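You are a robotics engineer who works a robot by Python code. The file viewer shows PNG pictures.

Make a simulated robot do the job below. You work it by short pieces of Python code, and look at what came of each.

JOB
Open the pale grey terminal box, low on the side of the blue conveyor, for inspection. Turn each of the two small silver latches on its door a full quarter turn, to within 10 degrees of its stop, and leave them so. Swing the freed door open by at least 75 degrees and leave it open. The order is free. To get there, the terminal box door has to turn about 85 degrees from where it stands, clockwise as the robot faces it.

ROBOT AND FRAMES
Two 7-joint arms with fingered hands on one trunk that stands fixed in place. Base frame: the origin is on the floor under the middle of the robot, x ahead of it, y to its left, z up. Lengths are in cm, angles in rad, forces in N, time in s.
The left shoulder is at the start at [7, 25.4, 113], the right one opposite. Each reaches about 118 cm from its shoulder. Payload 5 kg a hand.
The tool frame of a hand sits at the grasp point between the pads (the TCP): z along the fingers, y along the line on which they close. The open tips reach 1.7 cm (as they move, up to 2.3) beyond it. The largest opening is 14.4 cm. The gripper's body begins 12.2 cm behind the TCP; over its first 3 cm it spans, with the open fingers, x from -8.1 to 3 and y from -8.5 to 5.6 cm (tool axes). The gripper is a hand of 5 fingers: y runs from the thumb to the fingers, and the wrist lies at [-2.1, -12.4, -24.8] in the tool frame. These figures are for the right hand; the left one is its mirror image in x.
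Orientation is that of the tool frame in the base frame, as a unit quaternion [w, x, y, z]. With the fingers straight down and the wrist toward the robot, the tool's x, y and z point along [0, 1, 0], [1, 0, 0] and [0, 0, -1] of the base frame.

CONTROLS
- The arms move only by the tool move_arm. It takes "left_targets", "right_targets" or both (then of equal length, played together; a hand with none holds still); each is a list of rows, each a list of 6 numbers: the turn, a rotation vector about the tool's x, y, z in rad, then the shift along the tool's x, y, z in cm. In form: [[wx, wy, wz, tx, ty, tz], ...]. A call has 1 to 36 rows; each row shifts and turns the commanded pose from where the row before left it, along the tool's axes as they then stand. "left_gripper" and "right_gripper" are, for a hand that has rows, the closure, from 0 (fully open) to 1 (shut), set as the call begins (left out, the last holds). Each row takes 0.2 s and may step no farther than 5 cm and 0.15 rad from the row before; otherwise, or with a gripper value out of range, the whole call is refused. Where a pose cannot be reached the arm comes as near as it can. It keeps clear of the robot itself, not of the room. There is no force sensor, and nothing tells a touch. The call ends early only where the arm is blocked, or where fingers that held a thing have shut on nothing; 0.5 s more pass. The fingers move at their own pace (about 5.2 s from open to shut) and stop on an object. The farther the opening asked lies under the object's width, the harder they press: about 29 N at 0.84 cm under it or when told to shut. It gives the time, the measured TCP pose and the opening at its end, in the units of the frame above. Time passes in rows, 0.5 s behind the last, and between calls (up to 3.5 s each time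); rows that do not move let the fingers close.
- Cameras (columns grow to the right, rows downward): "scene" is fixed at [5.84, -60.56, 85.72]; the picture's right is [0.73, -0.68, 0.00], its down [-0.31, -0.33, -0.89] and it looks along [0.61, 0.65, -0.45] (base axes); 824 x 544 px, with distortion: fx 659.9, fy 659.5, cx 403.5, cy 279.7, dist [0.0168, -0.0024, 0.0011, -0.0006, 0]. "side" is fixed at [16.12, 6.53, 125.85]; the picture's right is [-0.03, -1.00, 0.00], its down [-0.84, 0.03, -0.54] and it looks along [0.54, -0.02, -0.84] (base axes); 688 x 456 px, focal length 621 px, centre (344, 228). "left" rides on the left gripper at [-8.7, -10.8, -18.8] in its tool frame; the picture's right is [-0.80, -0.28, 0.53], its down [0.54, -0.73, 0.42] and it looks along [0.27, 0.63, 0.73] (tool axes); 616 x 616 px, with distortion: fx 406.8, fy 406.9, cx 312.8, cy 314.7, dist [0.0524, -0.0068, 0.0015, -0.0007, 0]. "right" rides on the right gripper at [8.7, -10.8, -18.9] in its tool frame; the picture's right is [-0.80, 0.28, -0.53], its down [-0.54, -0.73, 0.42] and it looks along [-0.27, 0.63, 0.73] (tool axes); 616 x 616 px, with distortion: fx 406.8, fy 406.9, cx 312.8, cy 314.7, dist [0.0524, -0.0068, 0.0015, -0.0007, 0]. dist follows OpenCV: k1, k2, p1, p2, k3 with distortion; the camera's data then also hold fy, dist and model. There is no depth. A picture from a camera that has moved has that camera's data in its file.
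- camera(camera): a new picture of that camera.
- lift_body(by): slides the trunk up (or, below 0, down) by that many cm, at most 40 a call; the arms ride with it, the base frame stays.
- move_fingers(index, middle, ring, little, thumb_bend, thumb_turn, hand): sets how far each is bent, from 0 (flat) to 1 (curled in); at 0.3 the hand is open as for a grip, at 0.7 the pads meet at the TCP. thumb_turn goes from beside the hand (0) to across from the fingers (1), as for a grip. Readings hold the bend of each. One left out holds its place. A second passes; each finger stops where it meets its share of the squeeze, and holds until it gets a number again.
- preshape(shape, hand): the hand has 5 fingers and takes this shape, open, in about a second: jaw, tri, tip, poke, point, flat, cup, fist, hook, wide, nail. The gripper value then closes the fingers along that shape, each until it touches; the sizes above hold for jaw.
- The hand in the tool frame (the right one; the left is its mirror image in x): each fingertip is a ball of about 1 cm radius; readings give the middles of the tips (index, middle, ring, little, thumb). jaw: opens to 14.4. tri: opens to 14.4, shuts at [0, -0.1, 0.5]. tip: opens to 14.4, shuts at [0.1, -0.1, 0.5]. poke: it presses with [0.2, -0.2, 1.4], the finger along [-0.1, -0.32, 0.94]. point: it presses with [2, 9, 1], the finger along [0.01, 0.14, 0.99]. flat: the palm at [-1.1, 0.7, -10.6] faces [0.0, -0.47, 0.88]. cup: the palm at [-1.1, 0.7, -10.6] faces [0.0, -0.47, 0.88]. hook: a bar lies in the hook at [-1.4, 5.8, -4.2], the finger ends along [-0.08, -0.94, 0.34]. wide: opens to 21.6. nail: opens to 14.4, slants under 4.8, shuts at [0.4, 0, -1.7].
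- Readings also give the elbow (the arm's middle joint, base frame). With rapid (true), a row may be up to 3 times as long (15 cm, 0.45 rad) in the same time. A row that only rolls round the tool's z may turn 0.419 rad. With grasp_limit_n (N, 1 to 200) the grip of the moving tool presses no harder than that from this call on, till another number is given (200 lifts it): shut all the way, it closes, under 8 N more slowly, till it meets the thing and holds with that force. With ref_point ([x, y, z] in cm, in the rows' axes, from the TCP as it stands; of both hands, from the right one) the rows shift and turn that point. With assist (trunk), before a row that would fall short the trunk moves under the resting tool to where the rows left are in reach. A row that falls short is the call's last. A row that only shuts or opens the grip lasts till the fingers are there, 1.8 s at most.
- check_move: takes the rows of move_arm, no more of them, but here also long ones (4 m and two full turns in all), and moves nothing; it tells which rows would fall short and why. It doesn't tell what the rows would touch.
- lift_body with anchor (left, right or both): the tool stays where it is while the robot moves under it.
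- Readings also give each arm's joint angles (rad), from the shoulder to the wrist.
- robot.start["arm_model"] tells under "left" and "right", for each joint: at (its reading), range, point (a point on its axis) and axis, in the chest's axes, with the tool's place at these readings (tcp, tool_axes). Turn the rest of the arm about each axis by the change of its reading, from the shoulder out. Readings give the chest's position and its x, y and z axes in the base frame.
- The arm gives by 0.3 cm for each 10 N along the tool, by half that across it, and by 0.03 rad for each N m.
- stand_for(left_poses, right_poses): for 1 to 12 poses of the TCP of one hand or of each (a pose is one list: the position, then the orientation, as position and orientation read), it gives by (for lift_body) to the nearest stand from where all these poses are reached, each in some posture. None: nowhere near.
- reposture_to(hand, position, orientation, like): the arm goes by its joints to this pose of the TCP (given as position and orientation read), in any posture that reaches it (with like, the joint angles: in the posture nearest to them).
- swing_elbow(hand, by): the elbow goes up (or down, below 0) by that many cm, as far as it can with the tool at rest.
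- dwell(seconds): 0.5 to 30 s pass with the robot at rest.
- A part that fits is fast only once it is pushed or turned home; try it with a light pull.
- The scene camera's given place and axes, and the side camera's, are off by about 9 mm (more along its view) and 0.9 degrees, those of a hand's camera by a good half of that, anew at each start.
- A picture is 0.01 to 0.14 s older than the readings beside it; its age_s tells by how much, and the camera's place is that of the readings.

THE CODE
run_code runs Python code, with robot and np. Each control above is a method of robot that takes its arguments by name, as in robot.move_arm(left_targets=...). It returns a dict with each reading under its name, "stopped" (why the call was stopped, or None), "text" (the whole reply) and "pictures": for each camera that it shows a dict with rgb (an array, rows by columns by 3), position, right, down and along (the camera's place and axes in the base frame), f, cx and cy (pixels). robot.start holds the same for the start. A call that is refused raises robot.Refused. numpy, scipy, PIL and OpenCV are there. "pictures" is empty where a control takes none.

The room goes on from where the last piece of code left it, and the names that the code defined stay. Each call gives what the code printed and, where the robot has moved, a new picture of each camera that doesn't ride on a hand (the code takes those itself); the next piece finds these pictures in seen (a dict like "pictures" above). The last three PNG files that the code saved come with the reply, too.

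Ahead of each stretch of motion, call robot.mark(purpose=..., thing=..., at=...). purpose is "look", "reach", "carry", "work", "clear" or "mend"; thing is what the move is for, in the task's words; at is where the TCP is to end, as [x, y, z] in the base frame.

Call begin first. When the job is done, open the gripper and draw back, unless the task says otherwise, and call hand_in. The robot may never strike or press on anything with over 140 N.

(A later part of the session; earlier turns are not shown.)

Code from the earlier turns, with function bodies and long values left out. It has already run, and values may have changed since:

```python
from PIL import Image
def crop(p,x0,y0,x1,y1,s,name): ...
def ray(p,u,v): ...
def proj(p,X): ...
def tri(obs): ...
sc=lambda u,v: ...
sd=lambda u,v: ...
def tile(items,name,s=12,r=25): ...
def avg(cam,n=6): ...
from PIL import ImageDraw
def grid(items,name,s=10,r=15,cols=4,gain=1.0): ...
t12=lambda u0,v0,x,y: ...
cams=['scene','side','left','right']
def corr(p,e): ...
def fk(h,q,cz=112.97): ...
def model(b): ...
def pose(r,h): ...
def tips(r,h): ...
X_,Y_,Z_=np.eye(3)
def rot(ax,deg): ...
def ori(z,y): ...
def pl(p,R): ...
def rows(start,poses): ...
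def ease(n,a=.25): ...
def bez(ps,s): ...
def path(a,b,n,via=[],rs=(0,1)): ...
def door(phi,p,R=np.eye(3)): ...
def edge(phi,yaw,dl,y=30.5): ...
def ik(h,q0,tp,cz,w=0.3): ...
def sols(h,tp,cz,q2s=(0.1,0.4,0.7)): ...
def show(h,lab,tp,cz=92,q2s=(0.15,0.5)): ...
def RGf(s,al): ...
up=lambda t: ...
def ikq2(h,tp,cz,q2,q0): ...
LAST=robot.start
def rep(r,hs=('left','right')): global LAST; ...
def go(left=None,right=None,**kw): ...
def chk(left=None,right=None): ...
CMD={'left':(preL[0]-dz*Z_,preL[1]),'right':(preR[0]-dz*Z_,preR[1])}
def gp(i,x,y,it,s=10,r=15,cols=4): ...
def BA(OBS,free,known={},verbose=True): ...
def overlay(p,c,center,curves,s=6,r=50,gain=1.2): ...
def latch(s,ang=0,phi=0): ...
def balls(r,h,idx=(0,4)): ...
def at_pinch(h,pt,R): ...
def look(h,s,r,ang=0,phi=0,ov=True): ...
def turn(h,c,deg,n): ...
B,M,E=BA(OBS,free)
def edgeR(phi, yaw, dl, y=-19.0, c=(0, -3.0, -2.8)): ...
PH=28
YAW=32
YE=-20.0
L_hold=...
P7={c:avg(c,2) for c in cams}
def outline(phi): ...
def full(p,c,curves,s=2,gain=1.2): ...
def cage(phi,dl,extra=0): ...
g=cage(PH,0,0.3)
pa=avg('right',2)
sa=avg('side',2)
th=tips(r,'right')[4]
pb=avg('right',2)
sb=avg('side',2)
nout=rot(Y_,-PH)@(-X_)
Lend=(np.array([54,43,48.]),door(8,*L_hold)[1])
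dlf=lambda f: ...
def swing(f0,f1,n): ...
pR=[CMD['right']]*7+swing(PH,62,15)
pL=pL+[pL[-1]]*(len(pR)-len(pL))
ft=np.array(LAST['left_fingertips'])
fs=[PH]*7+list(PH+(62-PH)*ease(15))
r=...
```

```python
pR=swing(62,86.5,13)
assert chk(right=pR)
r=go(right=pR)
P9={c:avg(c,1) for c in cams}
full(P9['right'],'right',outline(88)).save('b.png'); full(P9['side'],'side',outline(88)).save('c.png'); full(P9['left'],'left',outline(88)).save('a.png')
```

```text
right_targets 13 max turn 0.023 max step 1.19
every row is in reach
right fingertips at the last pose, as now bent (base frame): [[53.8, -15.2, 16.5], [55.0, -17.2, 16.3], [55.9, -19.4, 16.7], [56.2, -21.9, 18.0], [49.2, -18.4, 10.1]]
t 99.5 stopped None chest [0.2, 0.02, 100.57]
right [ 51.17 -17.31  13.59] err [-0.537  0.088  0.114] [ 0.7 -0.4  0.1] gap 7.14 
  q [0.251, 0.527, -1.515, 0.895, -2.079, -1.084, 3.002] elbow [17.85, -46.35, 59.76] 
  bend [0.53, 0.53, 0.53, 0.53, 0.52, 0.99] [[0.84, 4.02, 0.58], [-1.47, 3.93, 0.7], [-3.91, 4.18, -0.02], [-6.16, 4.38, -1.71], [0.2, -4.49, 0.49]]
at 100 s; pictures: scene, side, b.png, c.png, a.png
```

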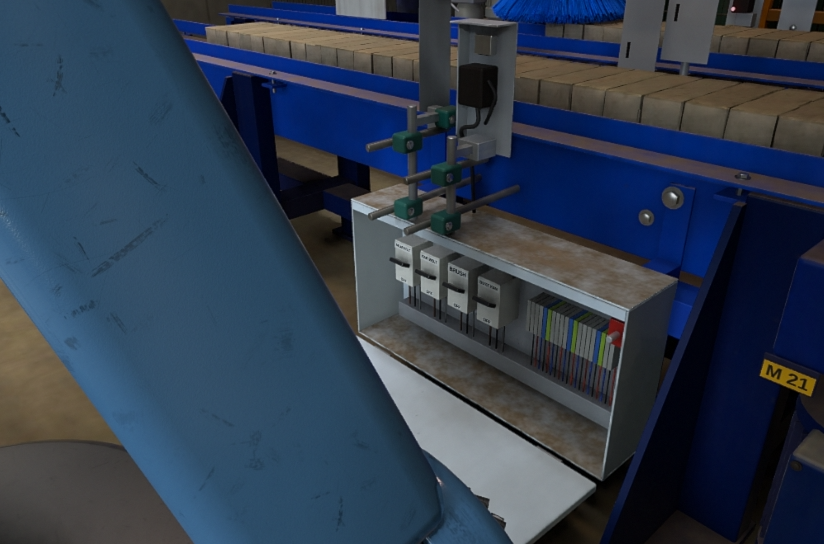

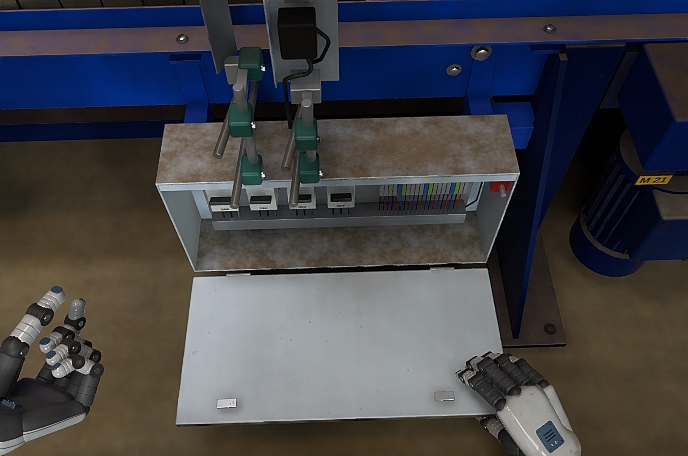

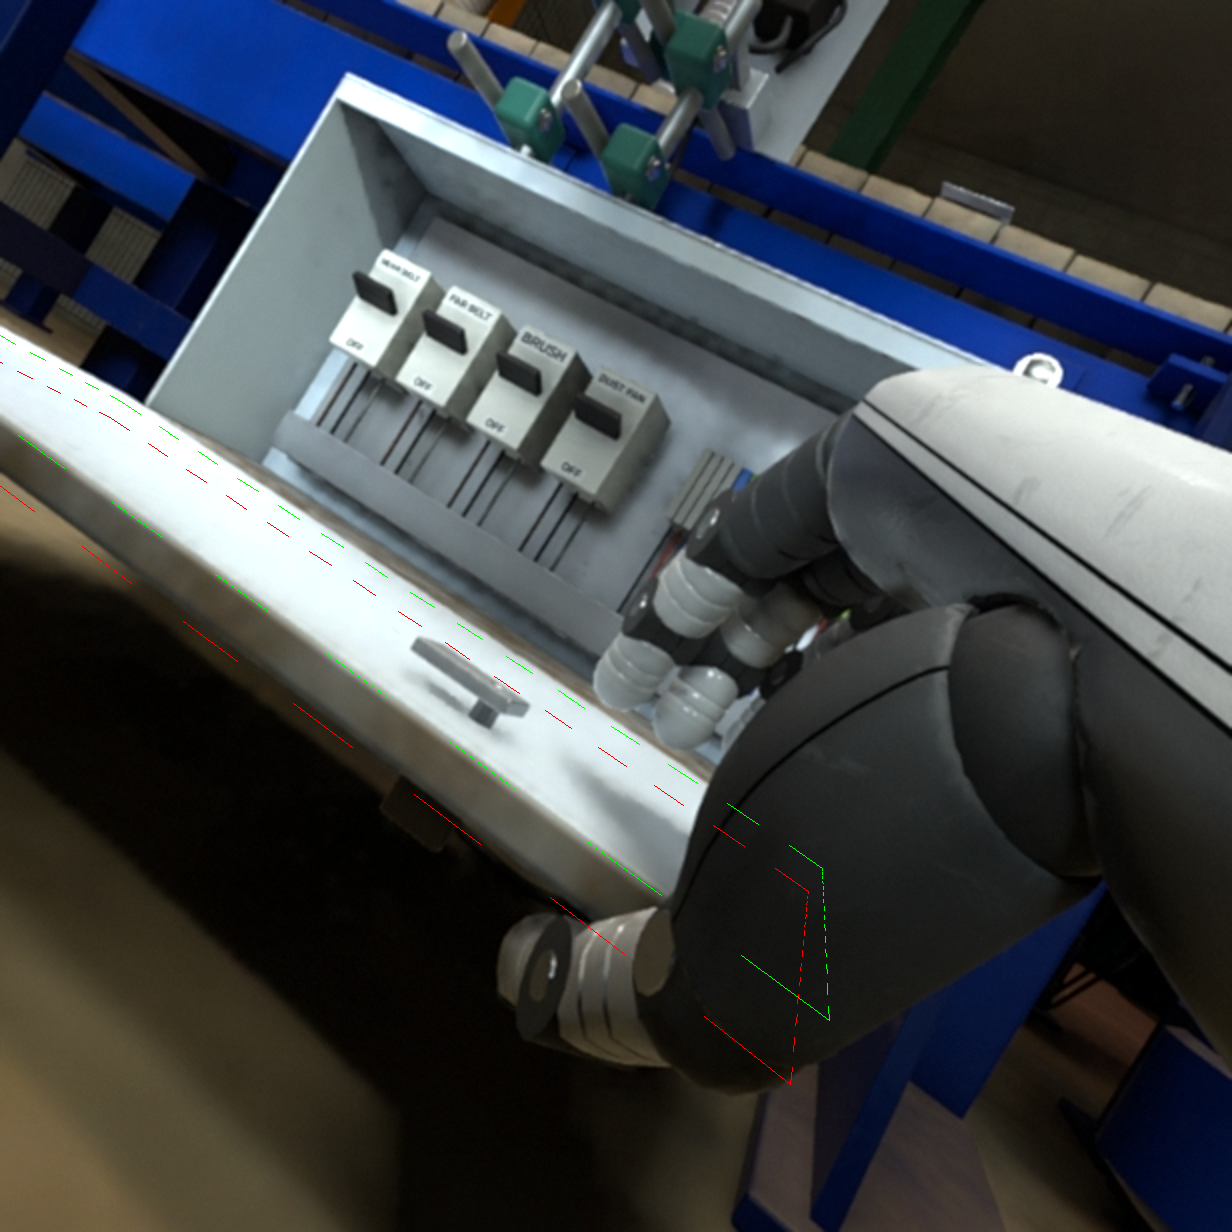

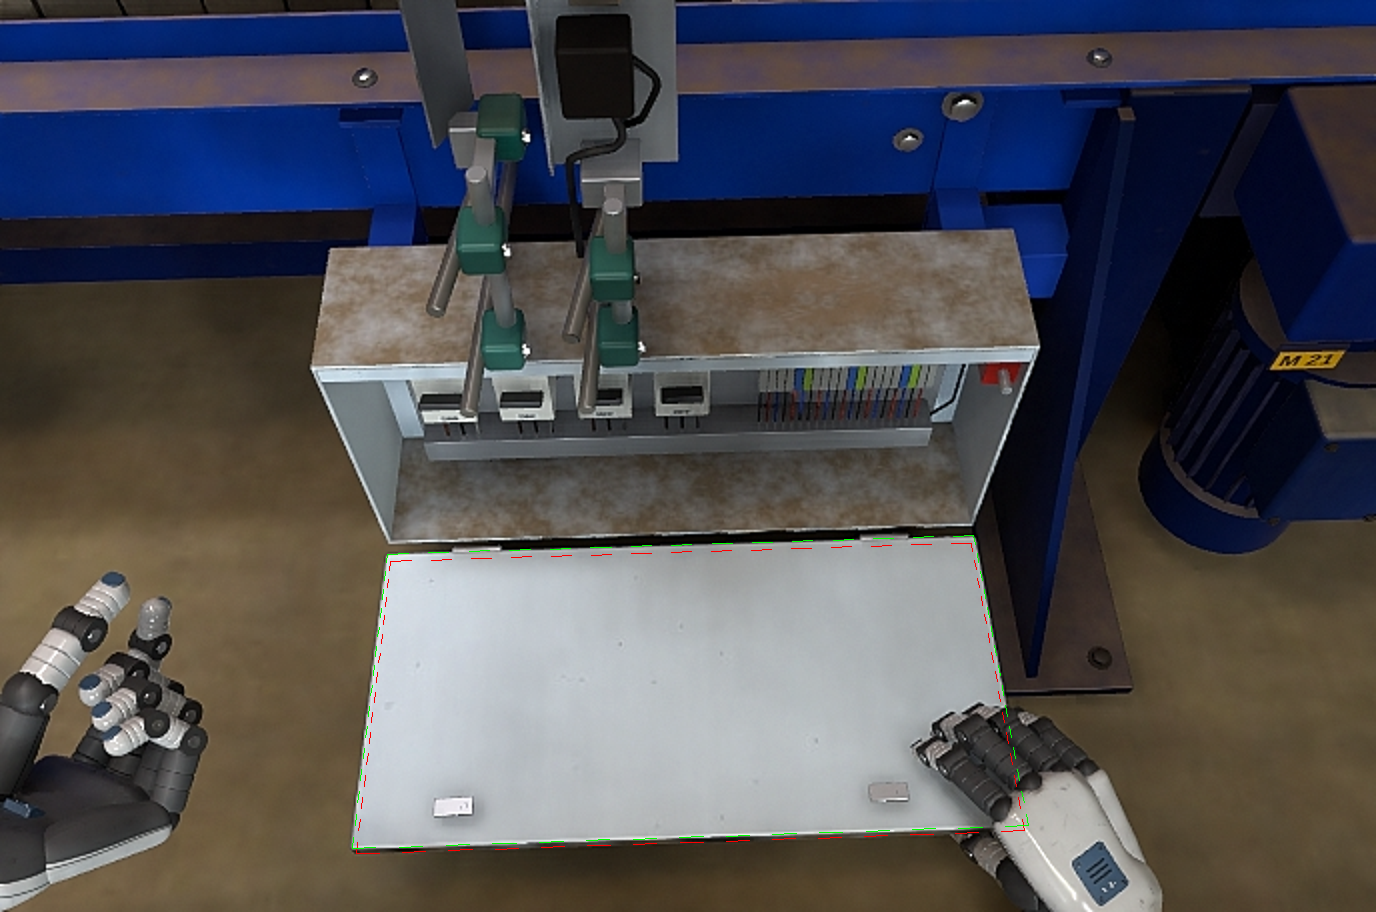

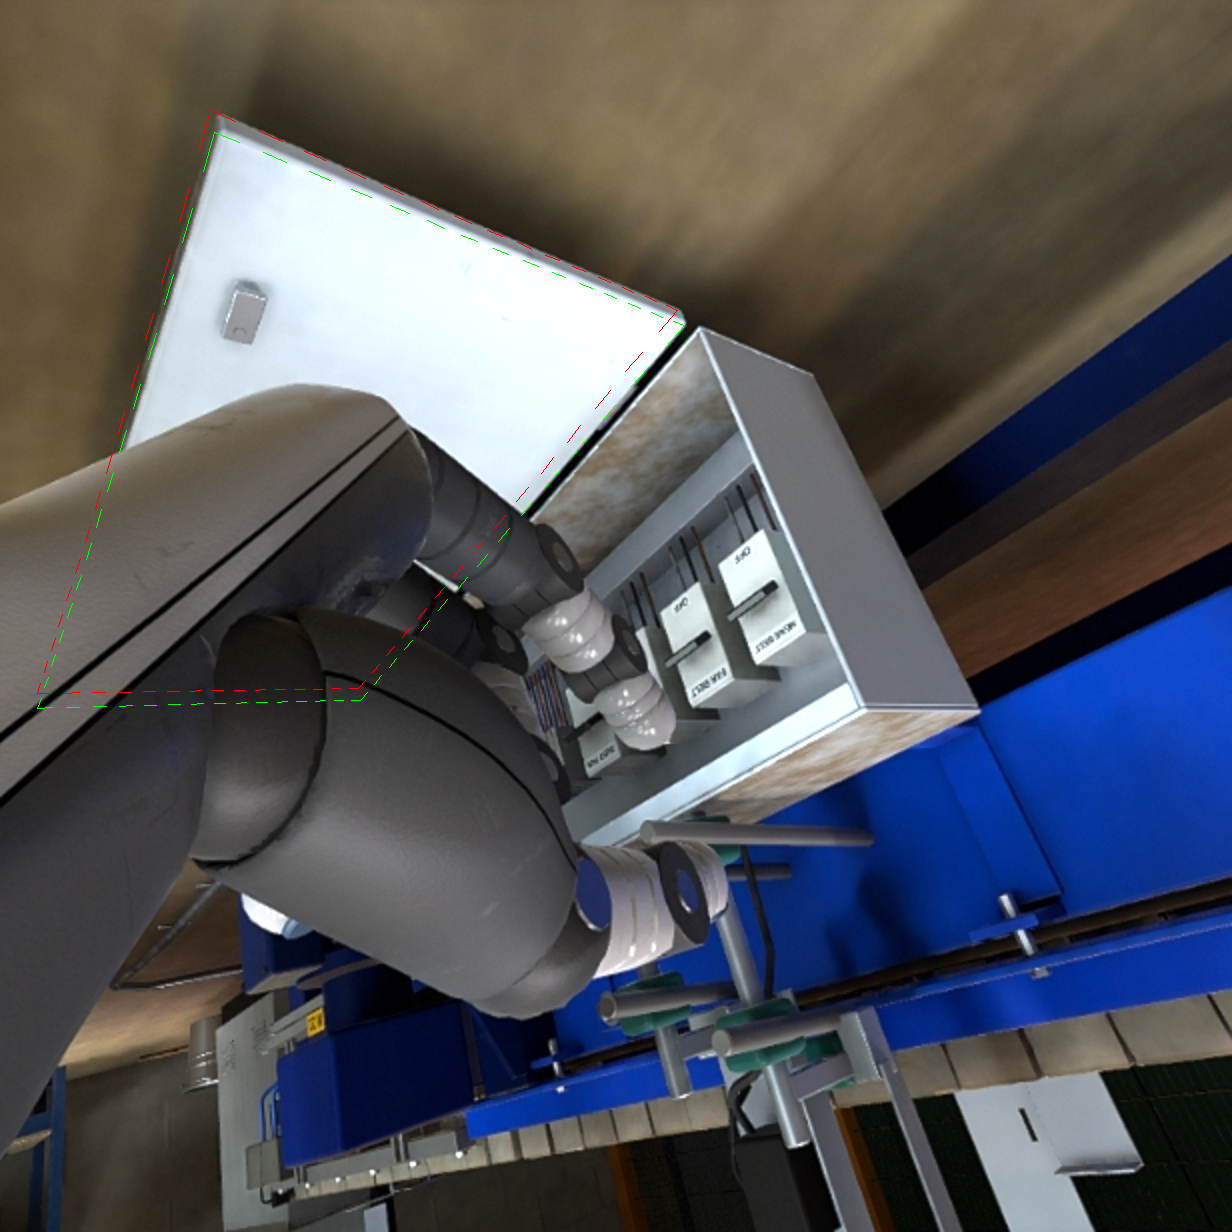

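```python
pR=swing(86.5,92.5,6)
assert chk(right=pR)
r=go(right=pR)
P9={c:avg(c,1) for c in cams}
full(P9['right'],'right',outline(90)).save('b.png'); full(P9['left'],'left',outline(90)).save('a.png')
```

```text
right_targets 6 max turn 0.021 max step 0.62
every row is in reach
right fingertips at the last pose, as now bent (base frame): [[53.6, -15.1, 13.7], [54.8, -17.1, 13.6], [55.7, -19.3, 14.1], [55.9, -21.8, 15.5], [49.5, -18.6, 7.0]]
t 101.2 stopped None chest [0.05, 0.16, 100.6]
right [ 51.54 -17.3   10.95] err [-0.133  0.072  0.423] [ 0.3 -0.2  0. ] gap 6.46 
  q [0.342, 0.387, -1.85, 0.634, -1.831, -1.299, 3.018] elbow [21.1, -39.89, 58.23] 
  bend [0.53, 0.53, 0.53, 0.53, 0.55, 0.99] [[0.84, 4.02, 0.58], [-1.47, 3.93, 0.7], [-3.91, 4.18, -0.02], [-6.16, 4.38, -1.71], [0.39, -3.93, 0.42]]
at 101 s; pictures: scene, side, b.png, a.png
```

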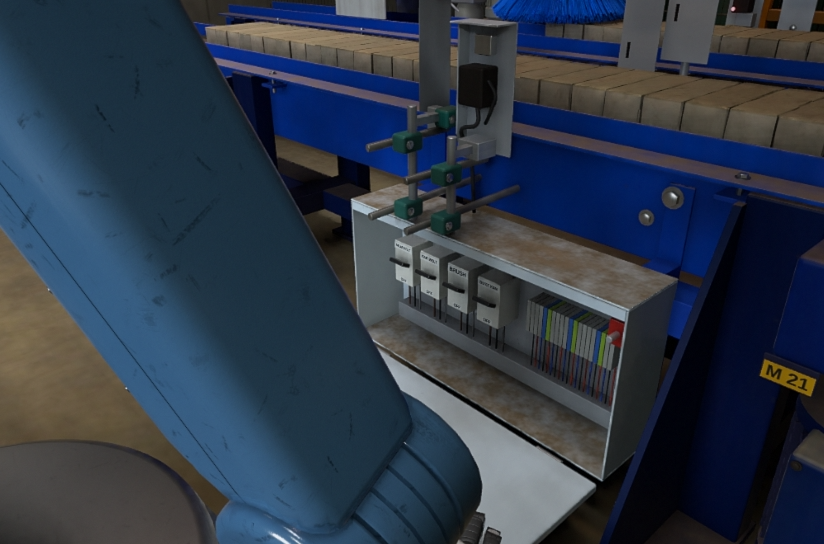

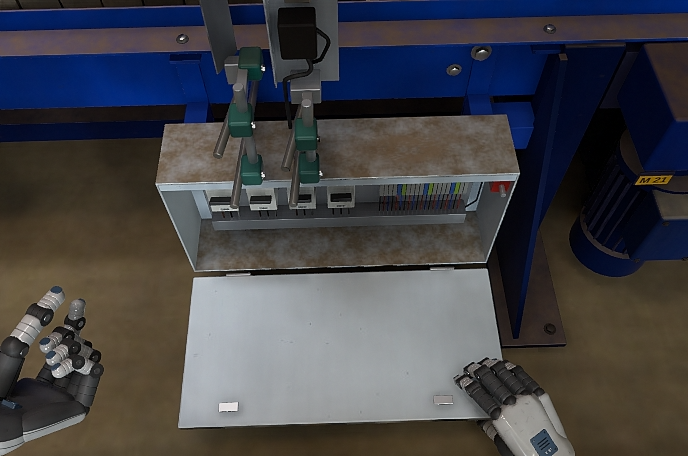

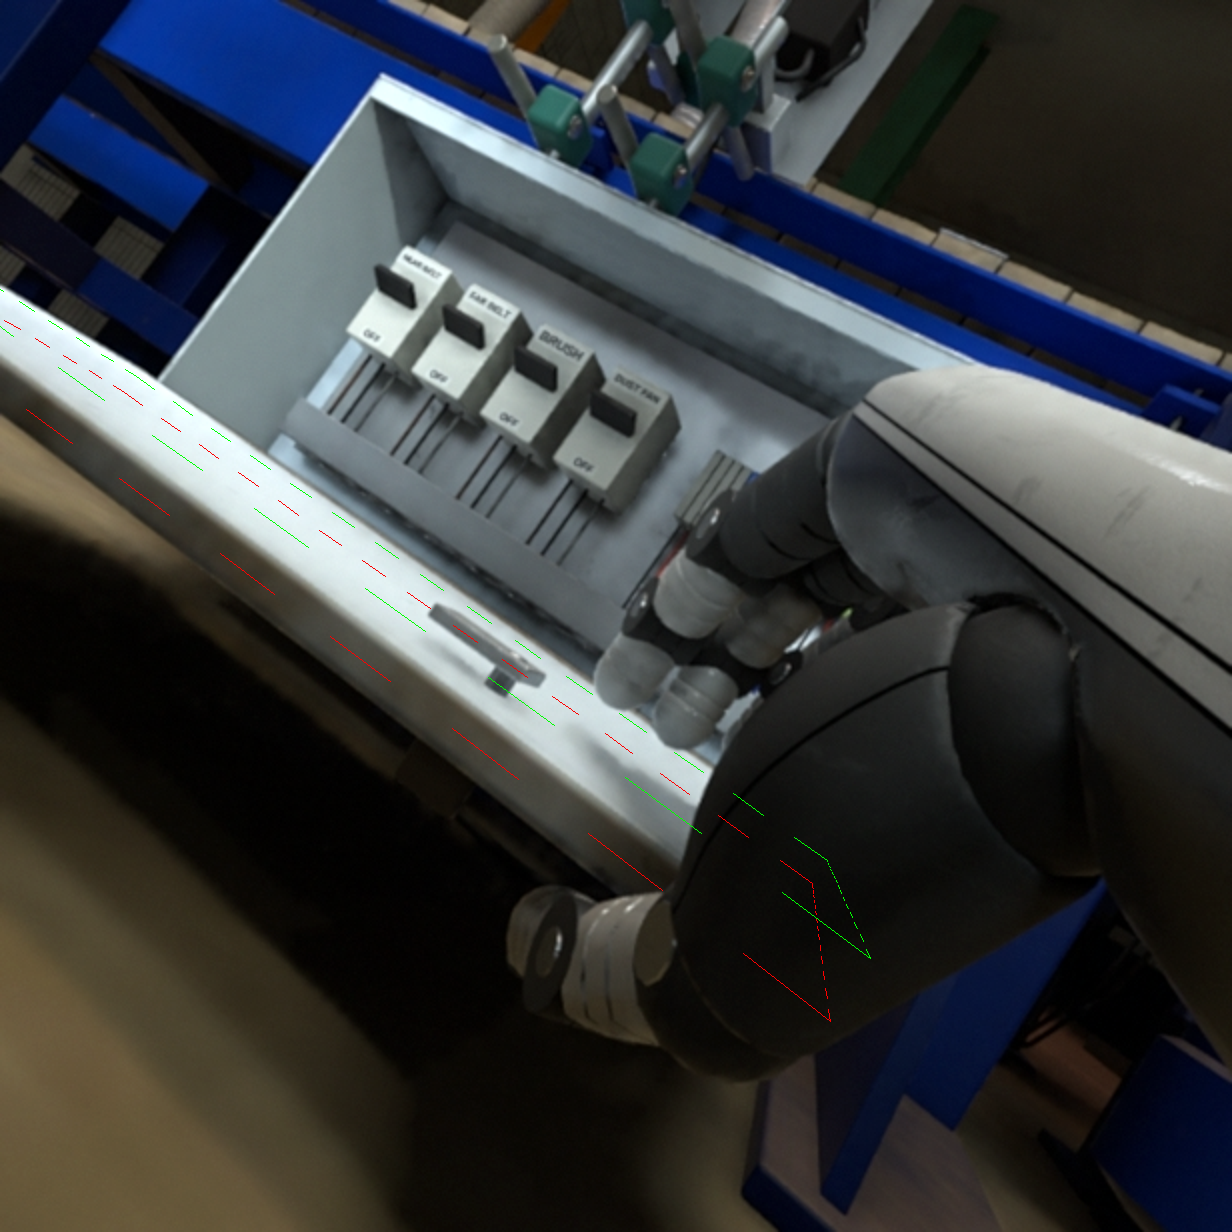

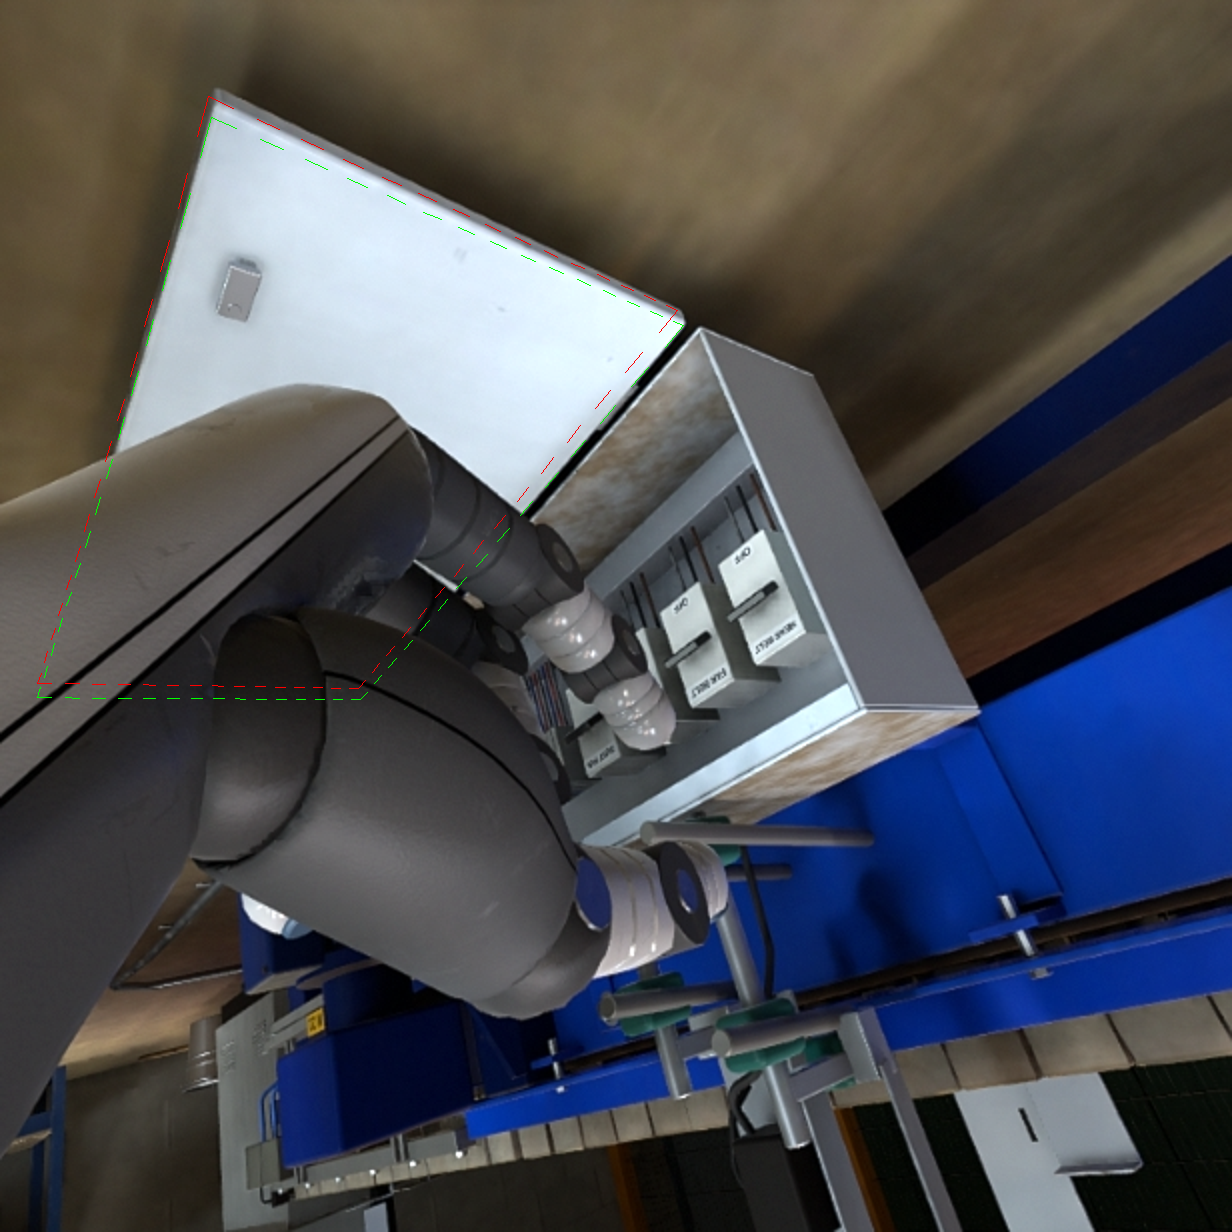

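```python
p0,R0_=CMD['right']
Rend=(np.array([46,-33,30.]),R0_@rot(X_,8))
pR=path(CMD['right'],Rend,14,via=[p0+[-7,-6,0],[43,-30,17]],rs=(.3,1))
pL=[CMD['left']]*len(pR)
print([(p+R@np.array([0,-8.3,.3])).round(1).tolist() for p,R in pR[:8]])
if chk(pL,pR):
    robot.mark(purpose='clear',thing='terminal box door',at=Rend[0].tolist())
    r=robot.preshape(shape='jaw',hand='right'); rep(r,['right'])
    r=go(pL,pR,left_gripper=0.0)
    PF={c:avg(c,3) for c in cams}
    full(PF['side'],'side',outline(90)).save('b.png')
    def cam_out(s,ang,phi=90.5):
        Q=rot(X_,ang); c=np.array([[2.9,.8,-.9],[2.9,.8,2.9],[2.9,-.8,2.9],[2.9,-.8,-.9],[2.9,.8,-.9]])@Q.T
        return [(np.array([door(phi,M[s+'0']+x)[0] for x in c]),(255,0,0))]
    cc=lambda s:door(90.5,M[s+'0']+[2.9,1,0])[0]
    Image.fromarray(np.vstack([np.hstack([overlay(PF['side'],'side',cc(s),cam_out(s,-90),s=10,r=30,gain=1) for s in 'LR']),
       np.hstack([overlay(PF[h],h,cc(s),cam_out(s,-90),s=6,r=50,gain=.9) for h,s in(('left','L'),('right','R'))])])).save('a.png')
```

```text
[[47.2, -20.4, 3.8], [46.2, -21.4, 3.9], [44.8, -22.8, 4.2], [43.5, -24.4, 4.9], [42.4, -26.0, 5.9], [41.5, -27.6, 7.2], [40.8, -29.2, 8.9], [40.4, -30.6, 10.8]]
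left_targets 14 max turn 0.0 max step 0.0
right_targets 14 max turn 0.017 max step 2.96
every row is in reach
left fingertips at the last pose, as now bent (base frame): [[55.2, 43.1, 45.8], [48.2, 44.3, 49.0], [46.3, 42.8, 49.3], [44.6, 42.0, 49.2], [54.2, 43.8, 50.9]]
right fingertips at the last pose, as now bent (base frame): [[48.2, -30.6, 32.7], [49.4, -32.6, 32.7], [50.4, -34.8, 33.2], [50.7, -37.1, 34.7], [43.6, -34.2, 27.3]]
t 102.1 stopped None chest [0.04, 0.16, 100.61]
right [ 51.59 -17.28  10.96] err [-0.083  0.092  0.433] [0.1 0.  0.2] gap 13.61 
  q [0.346, 0.391, -1.852, 0.642, -1.829, -1.292, 3.012] elbow [21.36, -40.29, 58.37] 
  bend [0.31, 0.31, 0.31, 0.32, 0.34, 0.98] [[0.89, 8.02, 0.56], [-1.57, 8.11, 0.6], [-3.94, 7.99, -0.01], [-6.08, 7.83, -2.63], [0.06, -8.2, 0.23]]
t 106.2 stopped None chest [0.34, -0.08, 100.7]
left [54.07 43.1  48.11] err [0.07 0.1  0.11] [ 0.1 -0.1  0. ] gap 13.53 
  q [-0.663, 0.782, 0.084, 1.927, 1.895, -0.265, 1.991] elbow [-10.84, 58.67, 72.65] 
  bend [0.31, 0.93, 0.95, 0.96, 0.33, 0.97] [[-0.05, 8.03, 0.42], [1.18, -0.49, -6.62], [3.52, -1.1, -7.78], [5.12, -1.17, -8.75], [-0.03, -8.32, 0.25]]
right [ 45.82 -32.97  30.28] err [-0.18  0.03  0.28] [-0.   0.2 -0.3] gap 13.68 
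  q [0.501, 1.098, -1.874, 1.607, -1.799, -1.056, 2.737] elbow [17.84, -65.41, 78.92] 
  bend [0.3, 0.3, 0.3, 0.3, 0.34, 0.97] [[0.87, 8.14, 0.54], [-1.57, 8.17, 0.58], [-3.94, 8.33, 0.07], [-6.13, 8.03, -2.69], [0.06, -8.2, 0.23]]
at 108 s; pictures: scene, side, b.png, a.png
```

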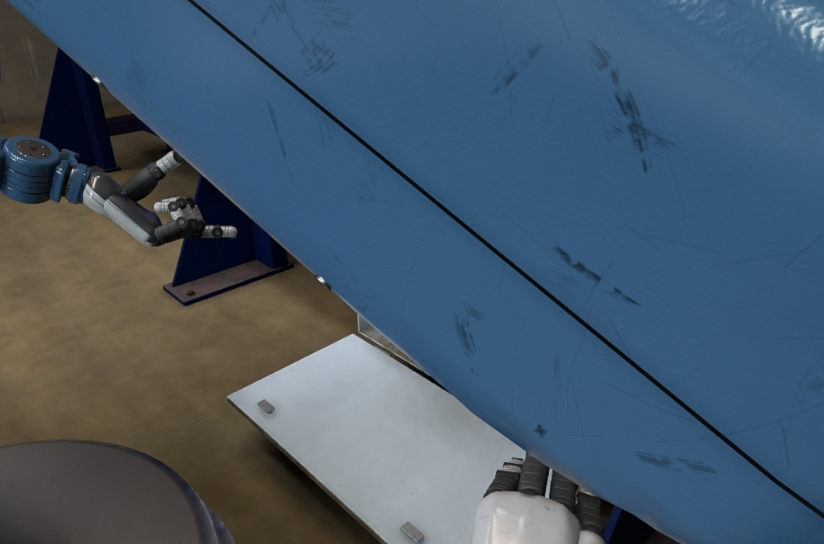

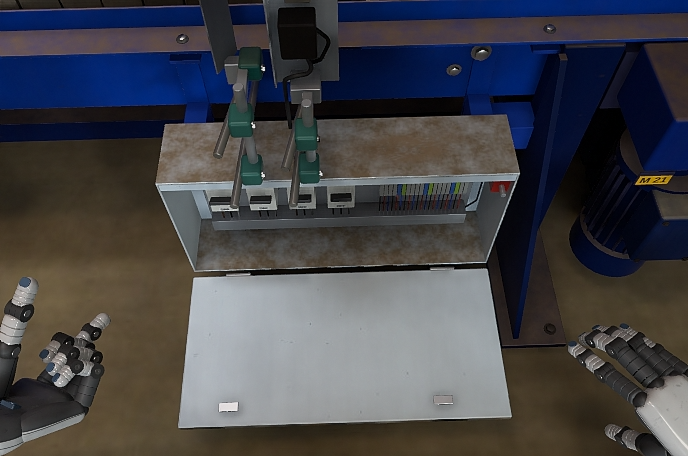

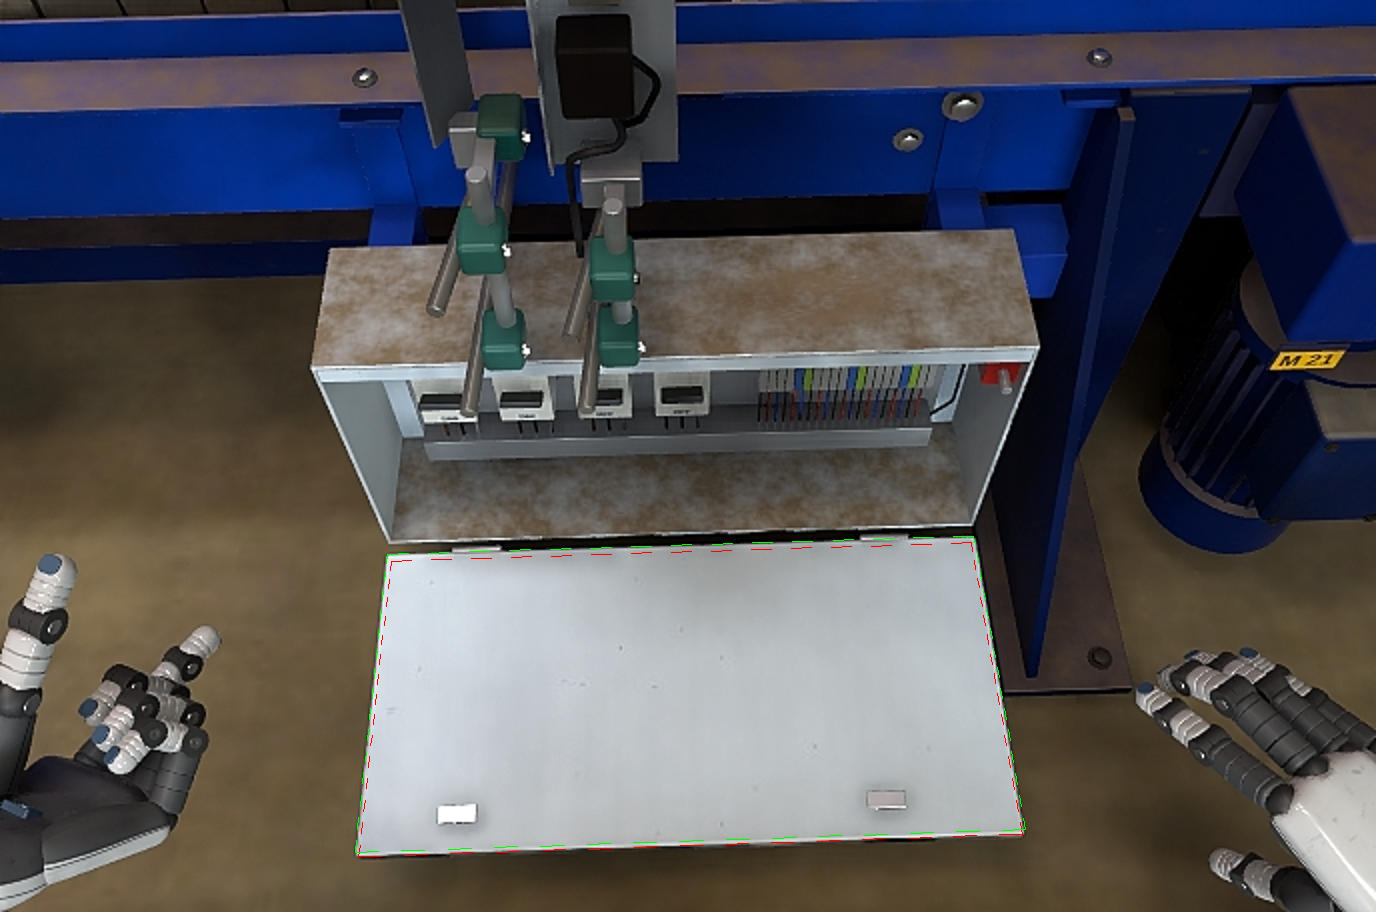

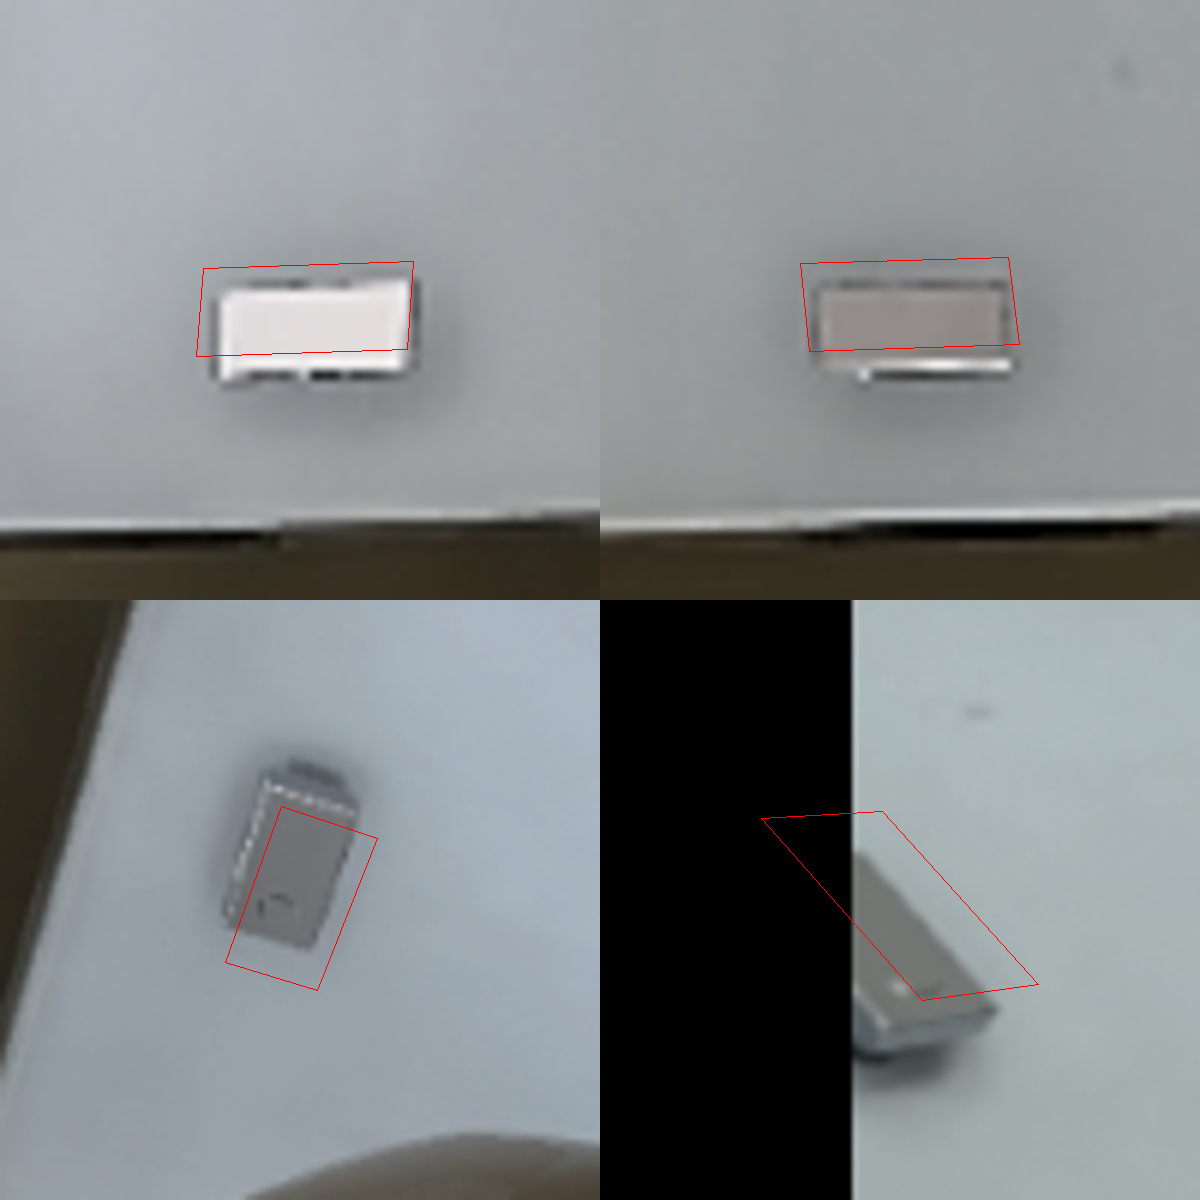

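Request:
hand_in()

```text
Handed in.
```

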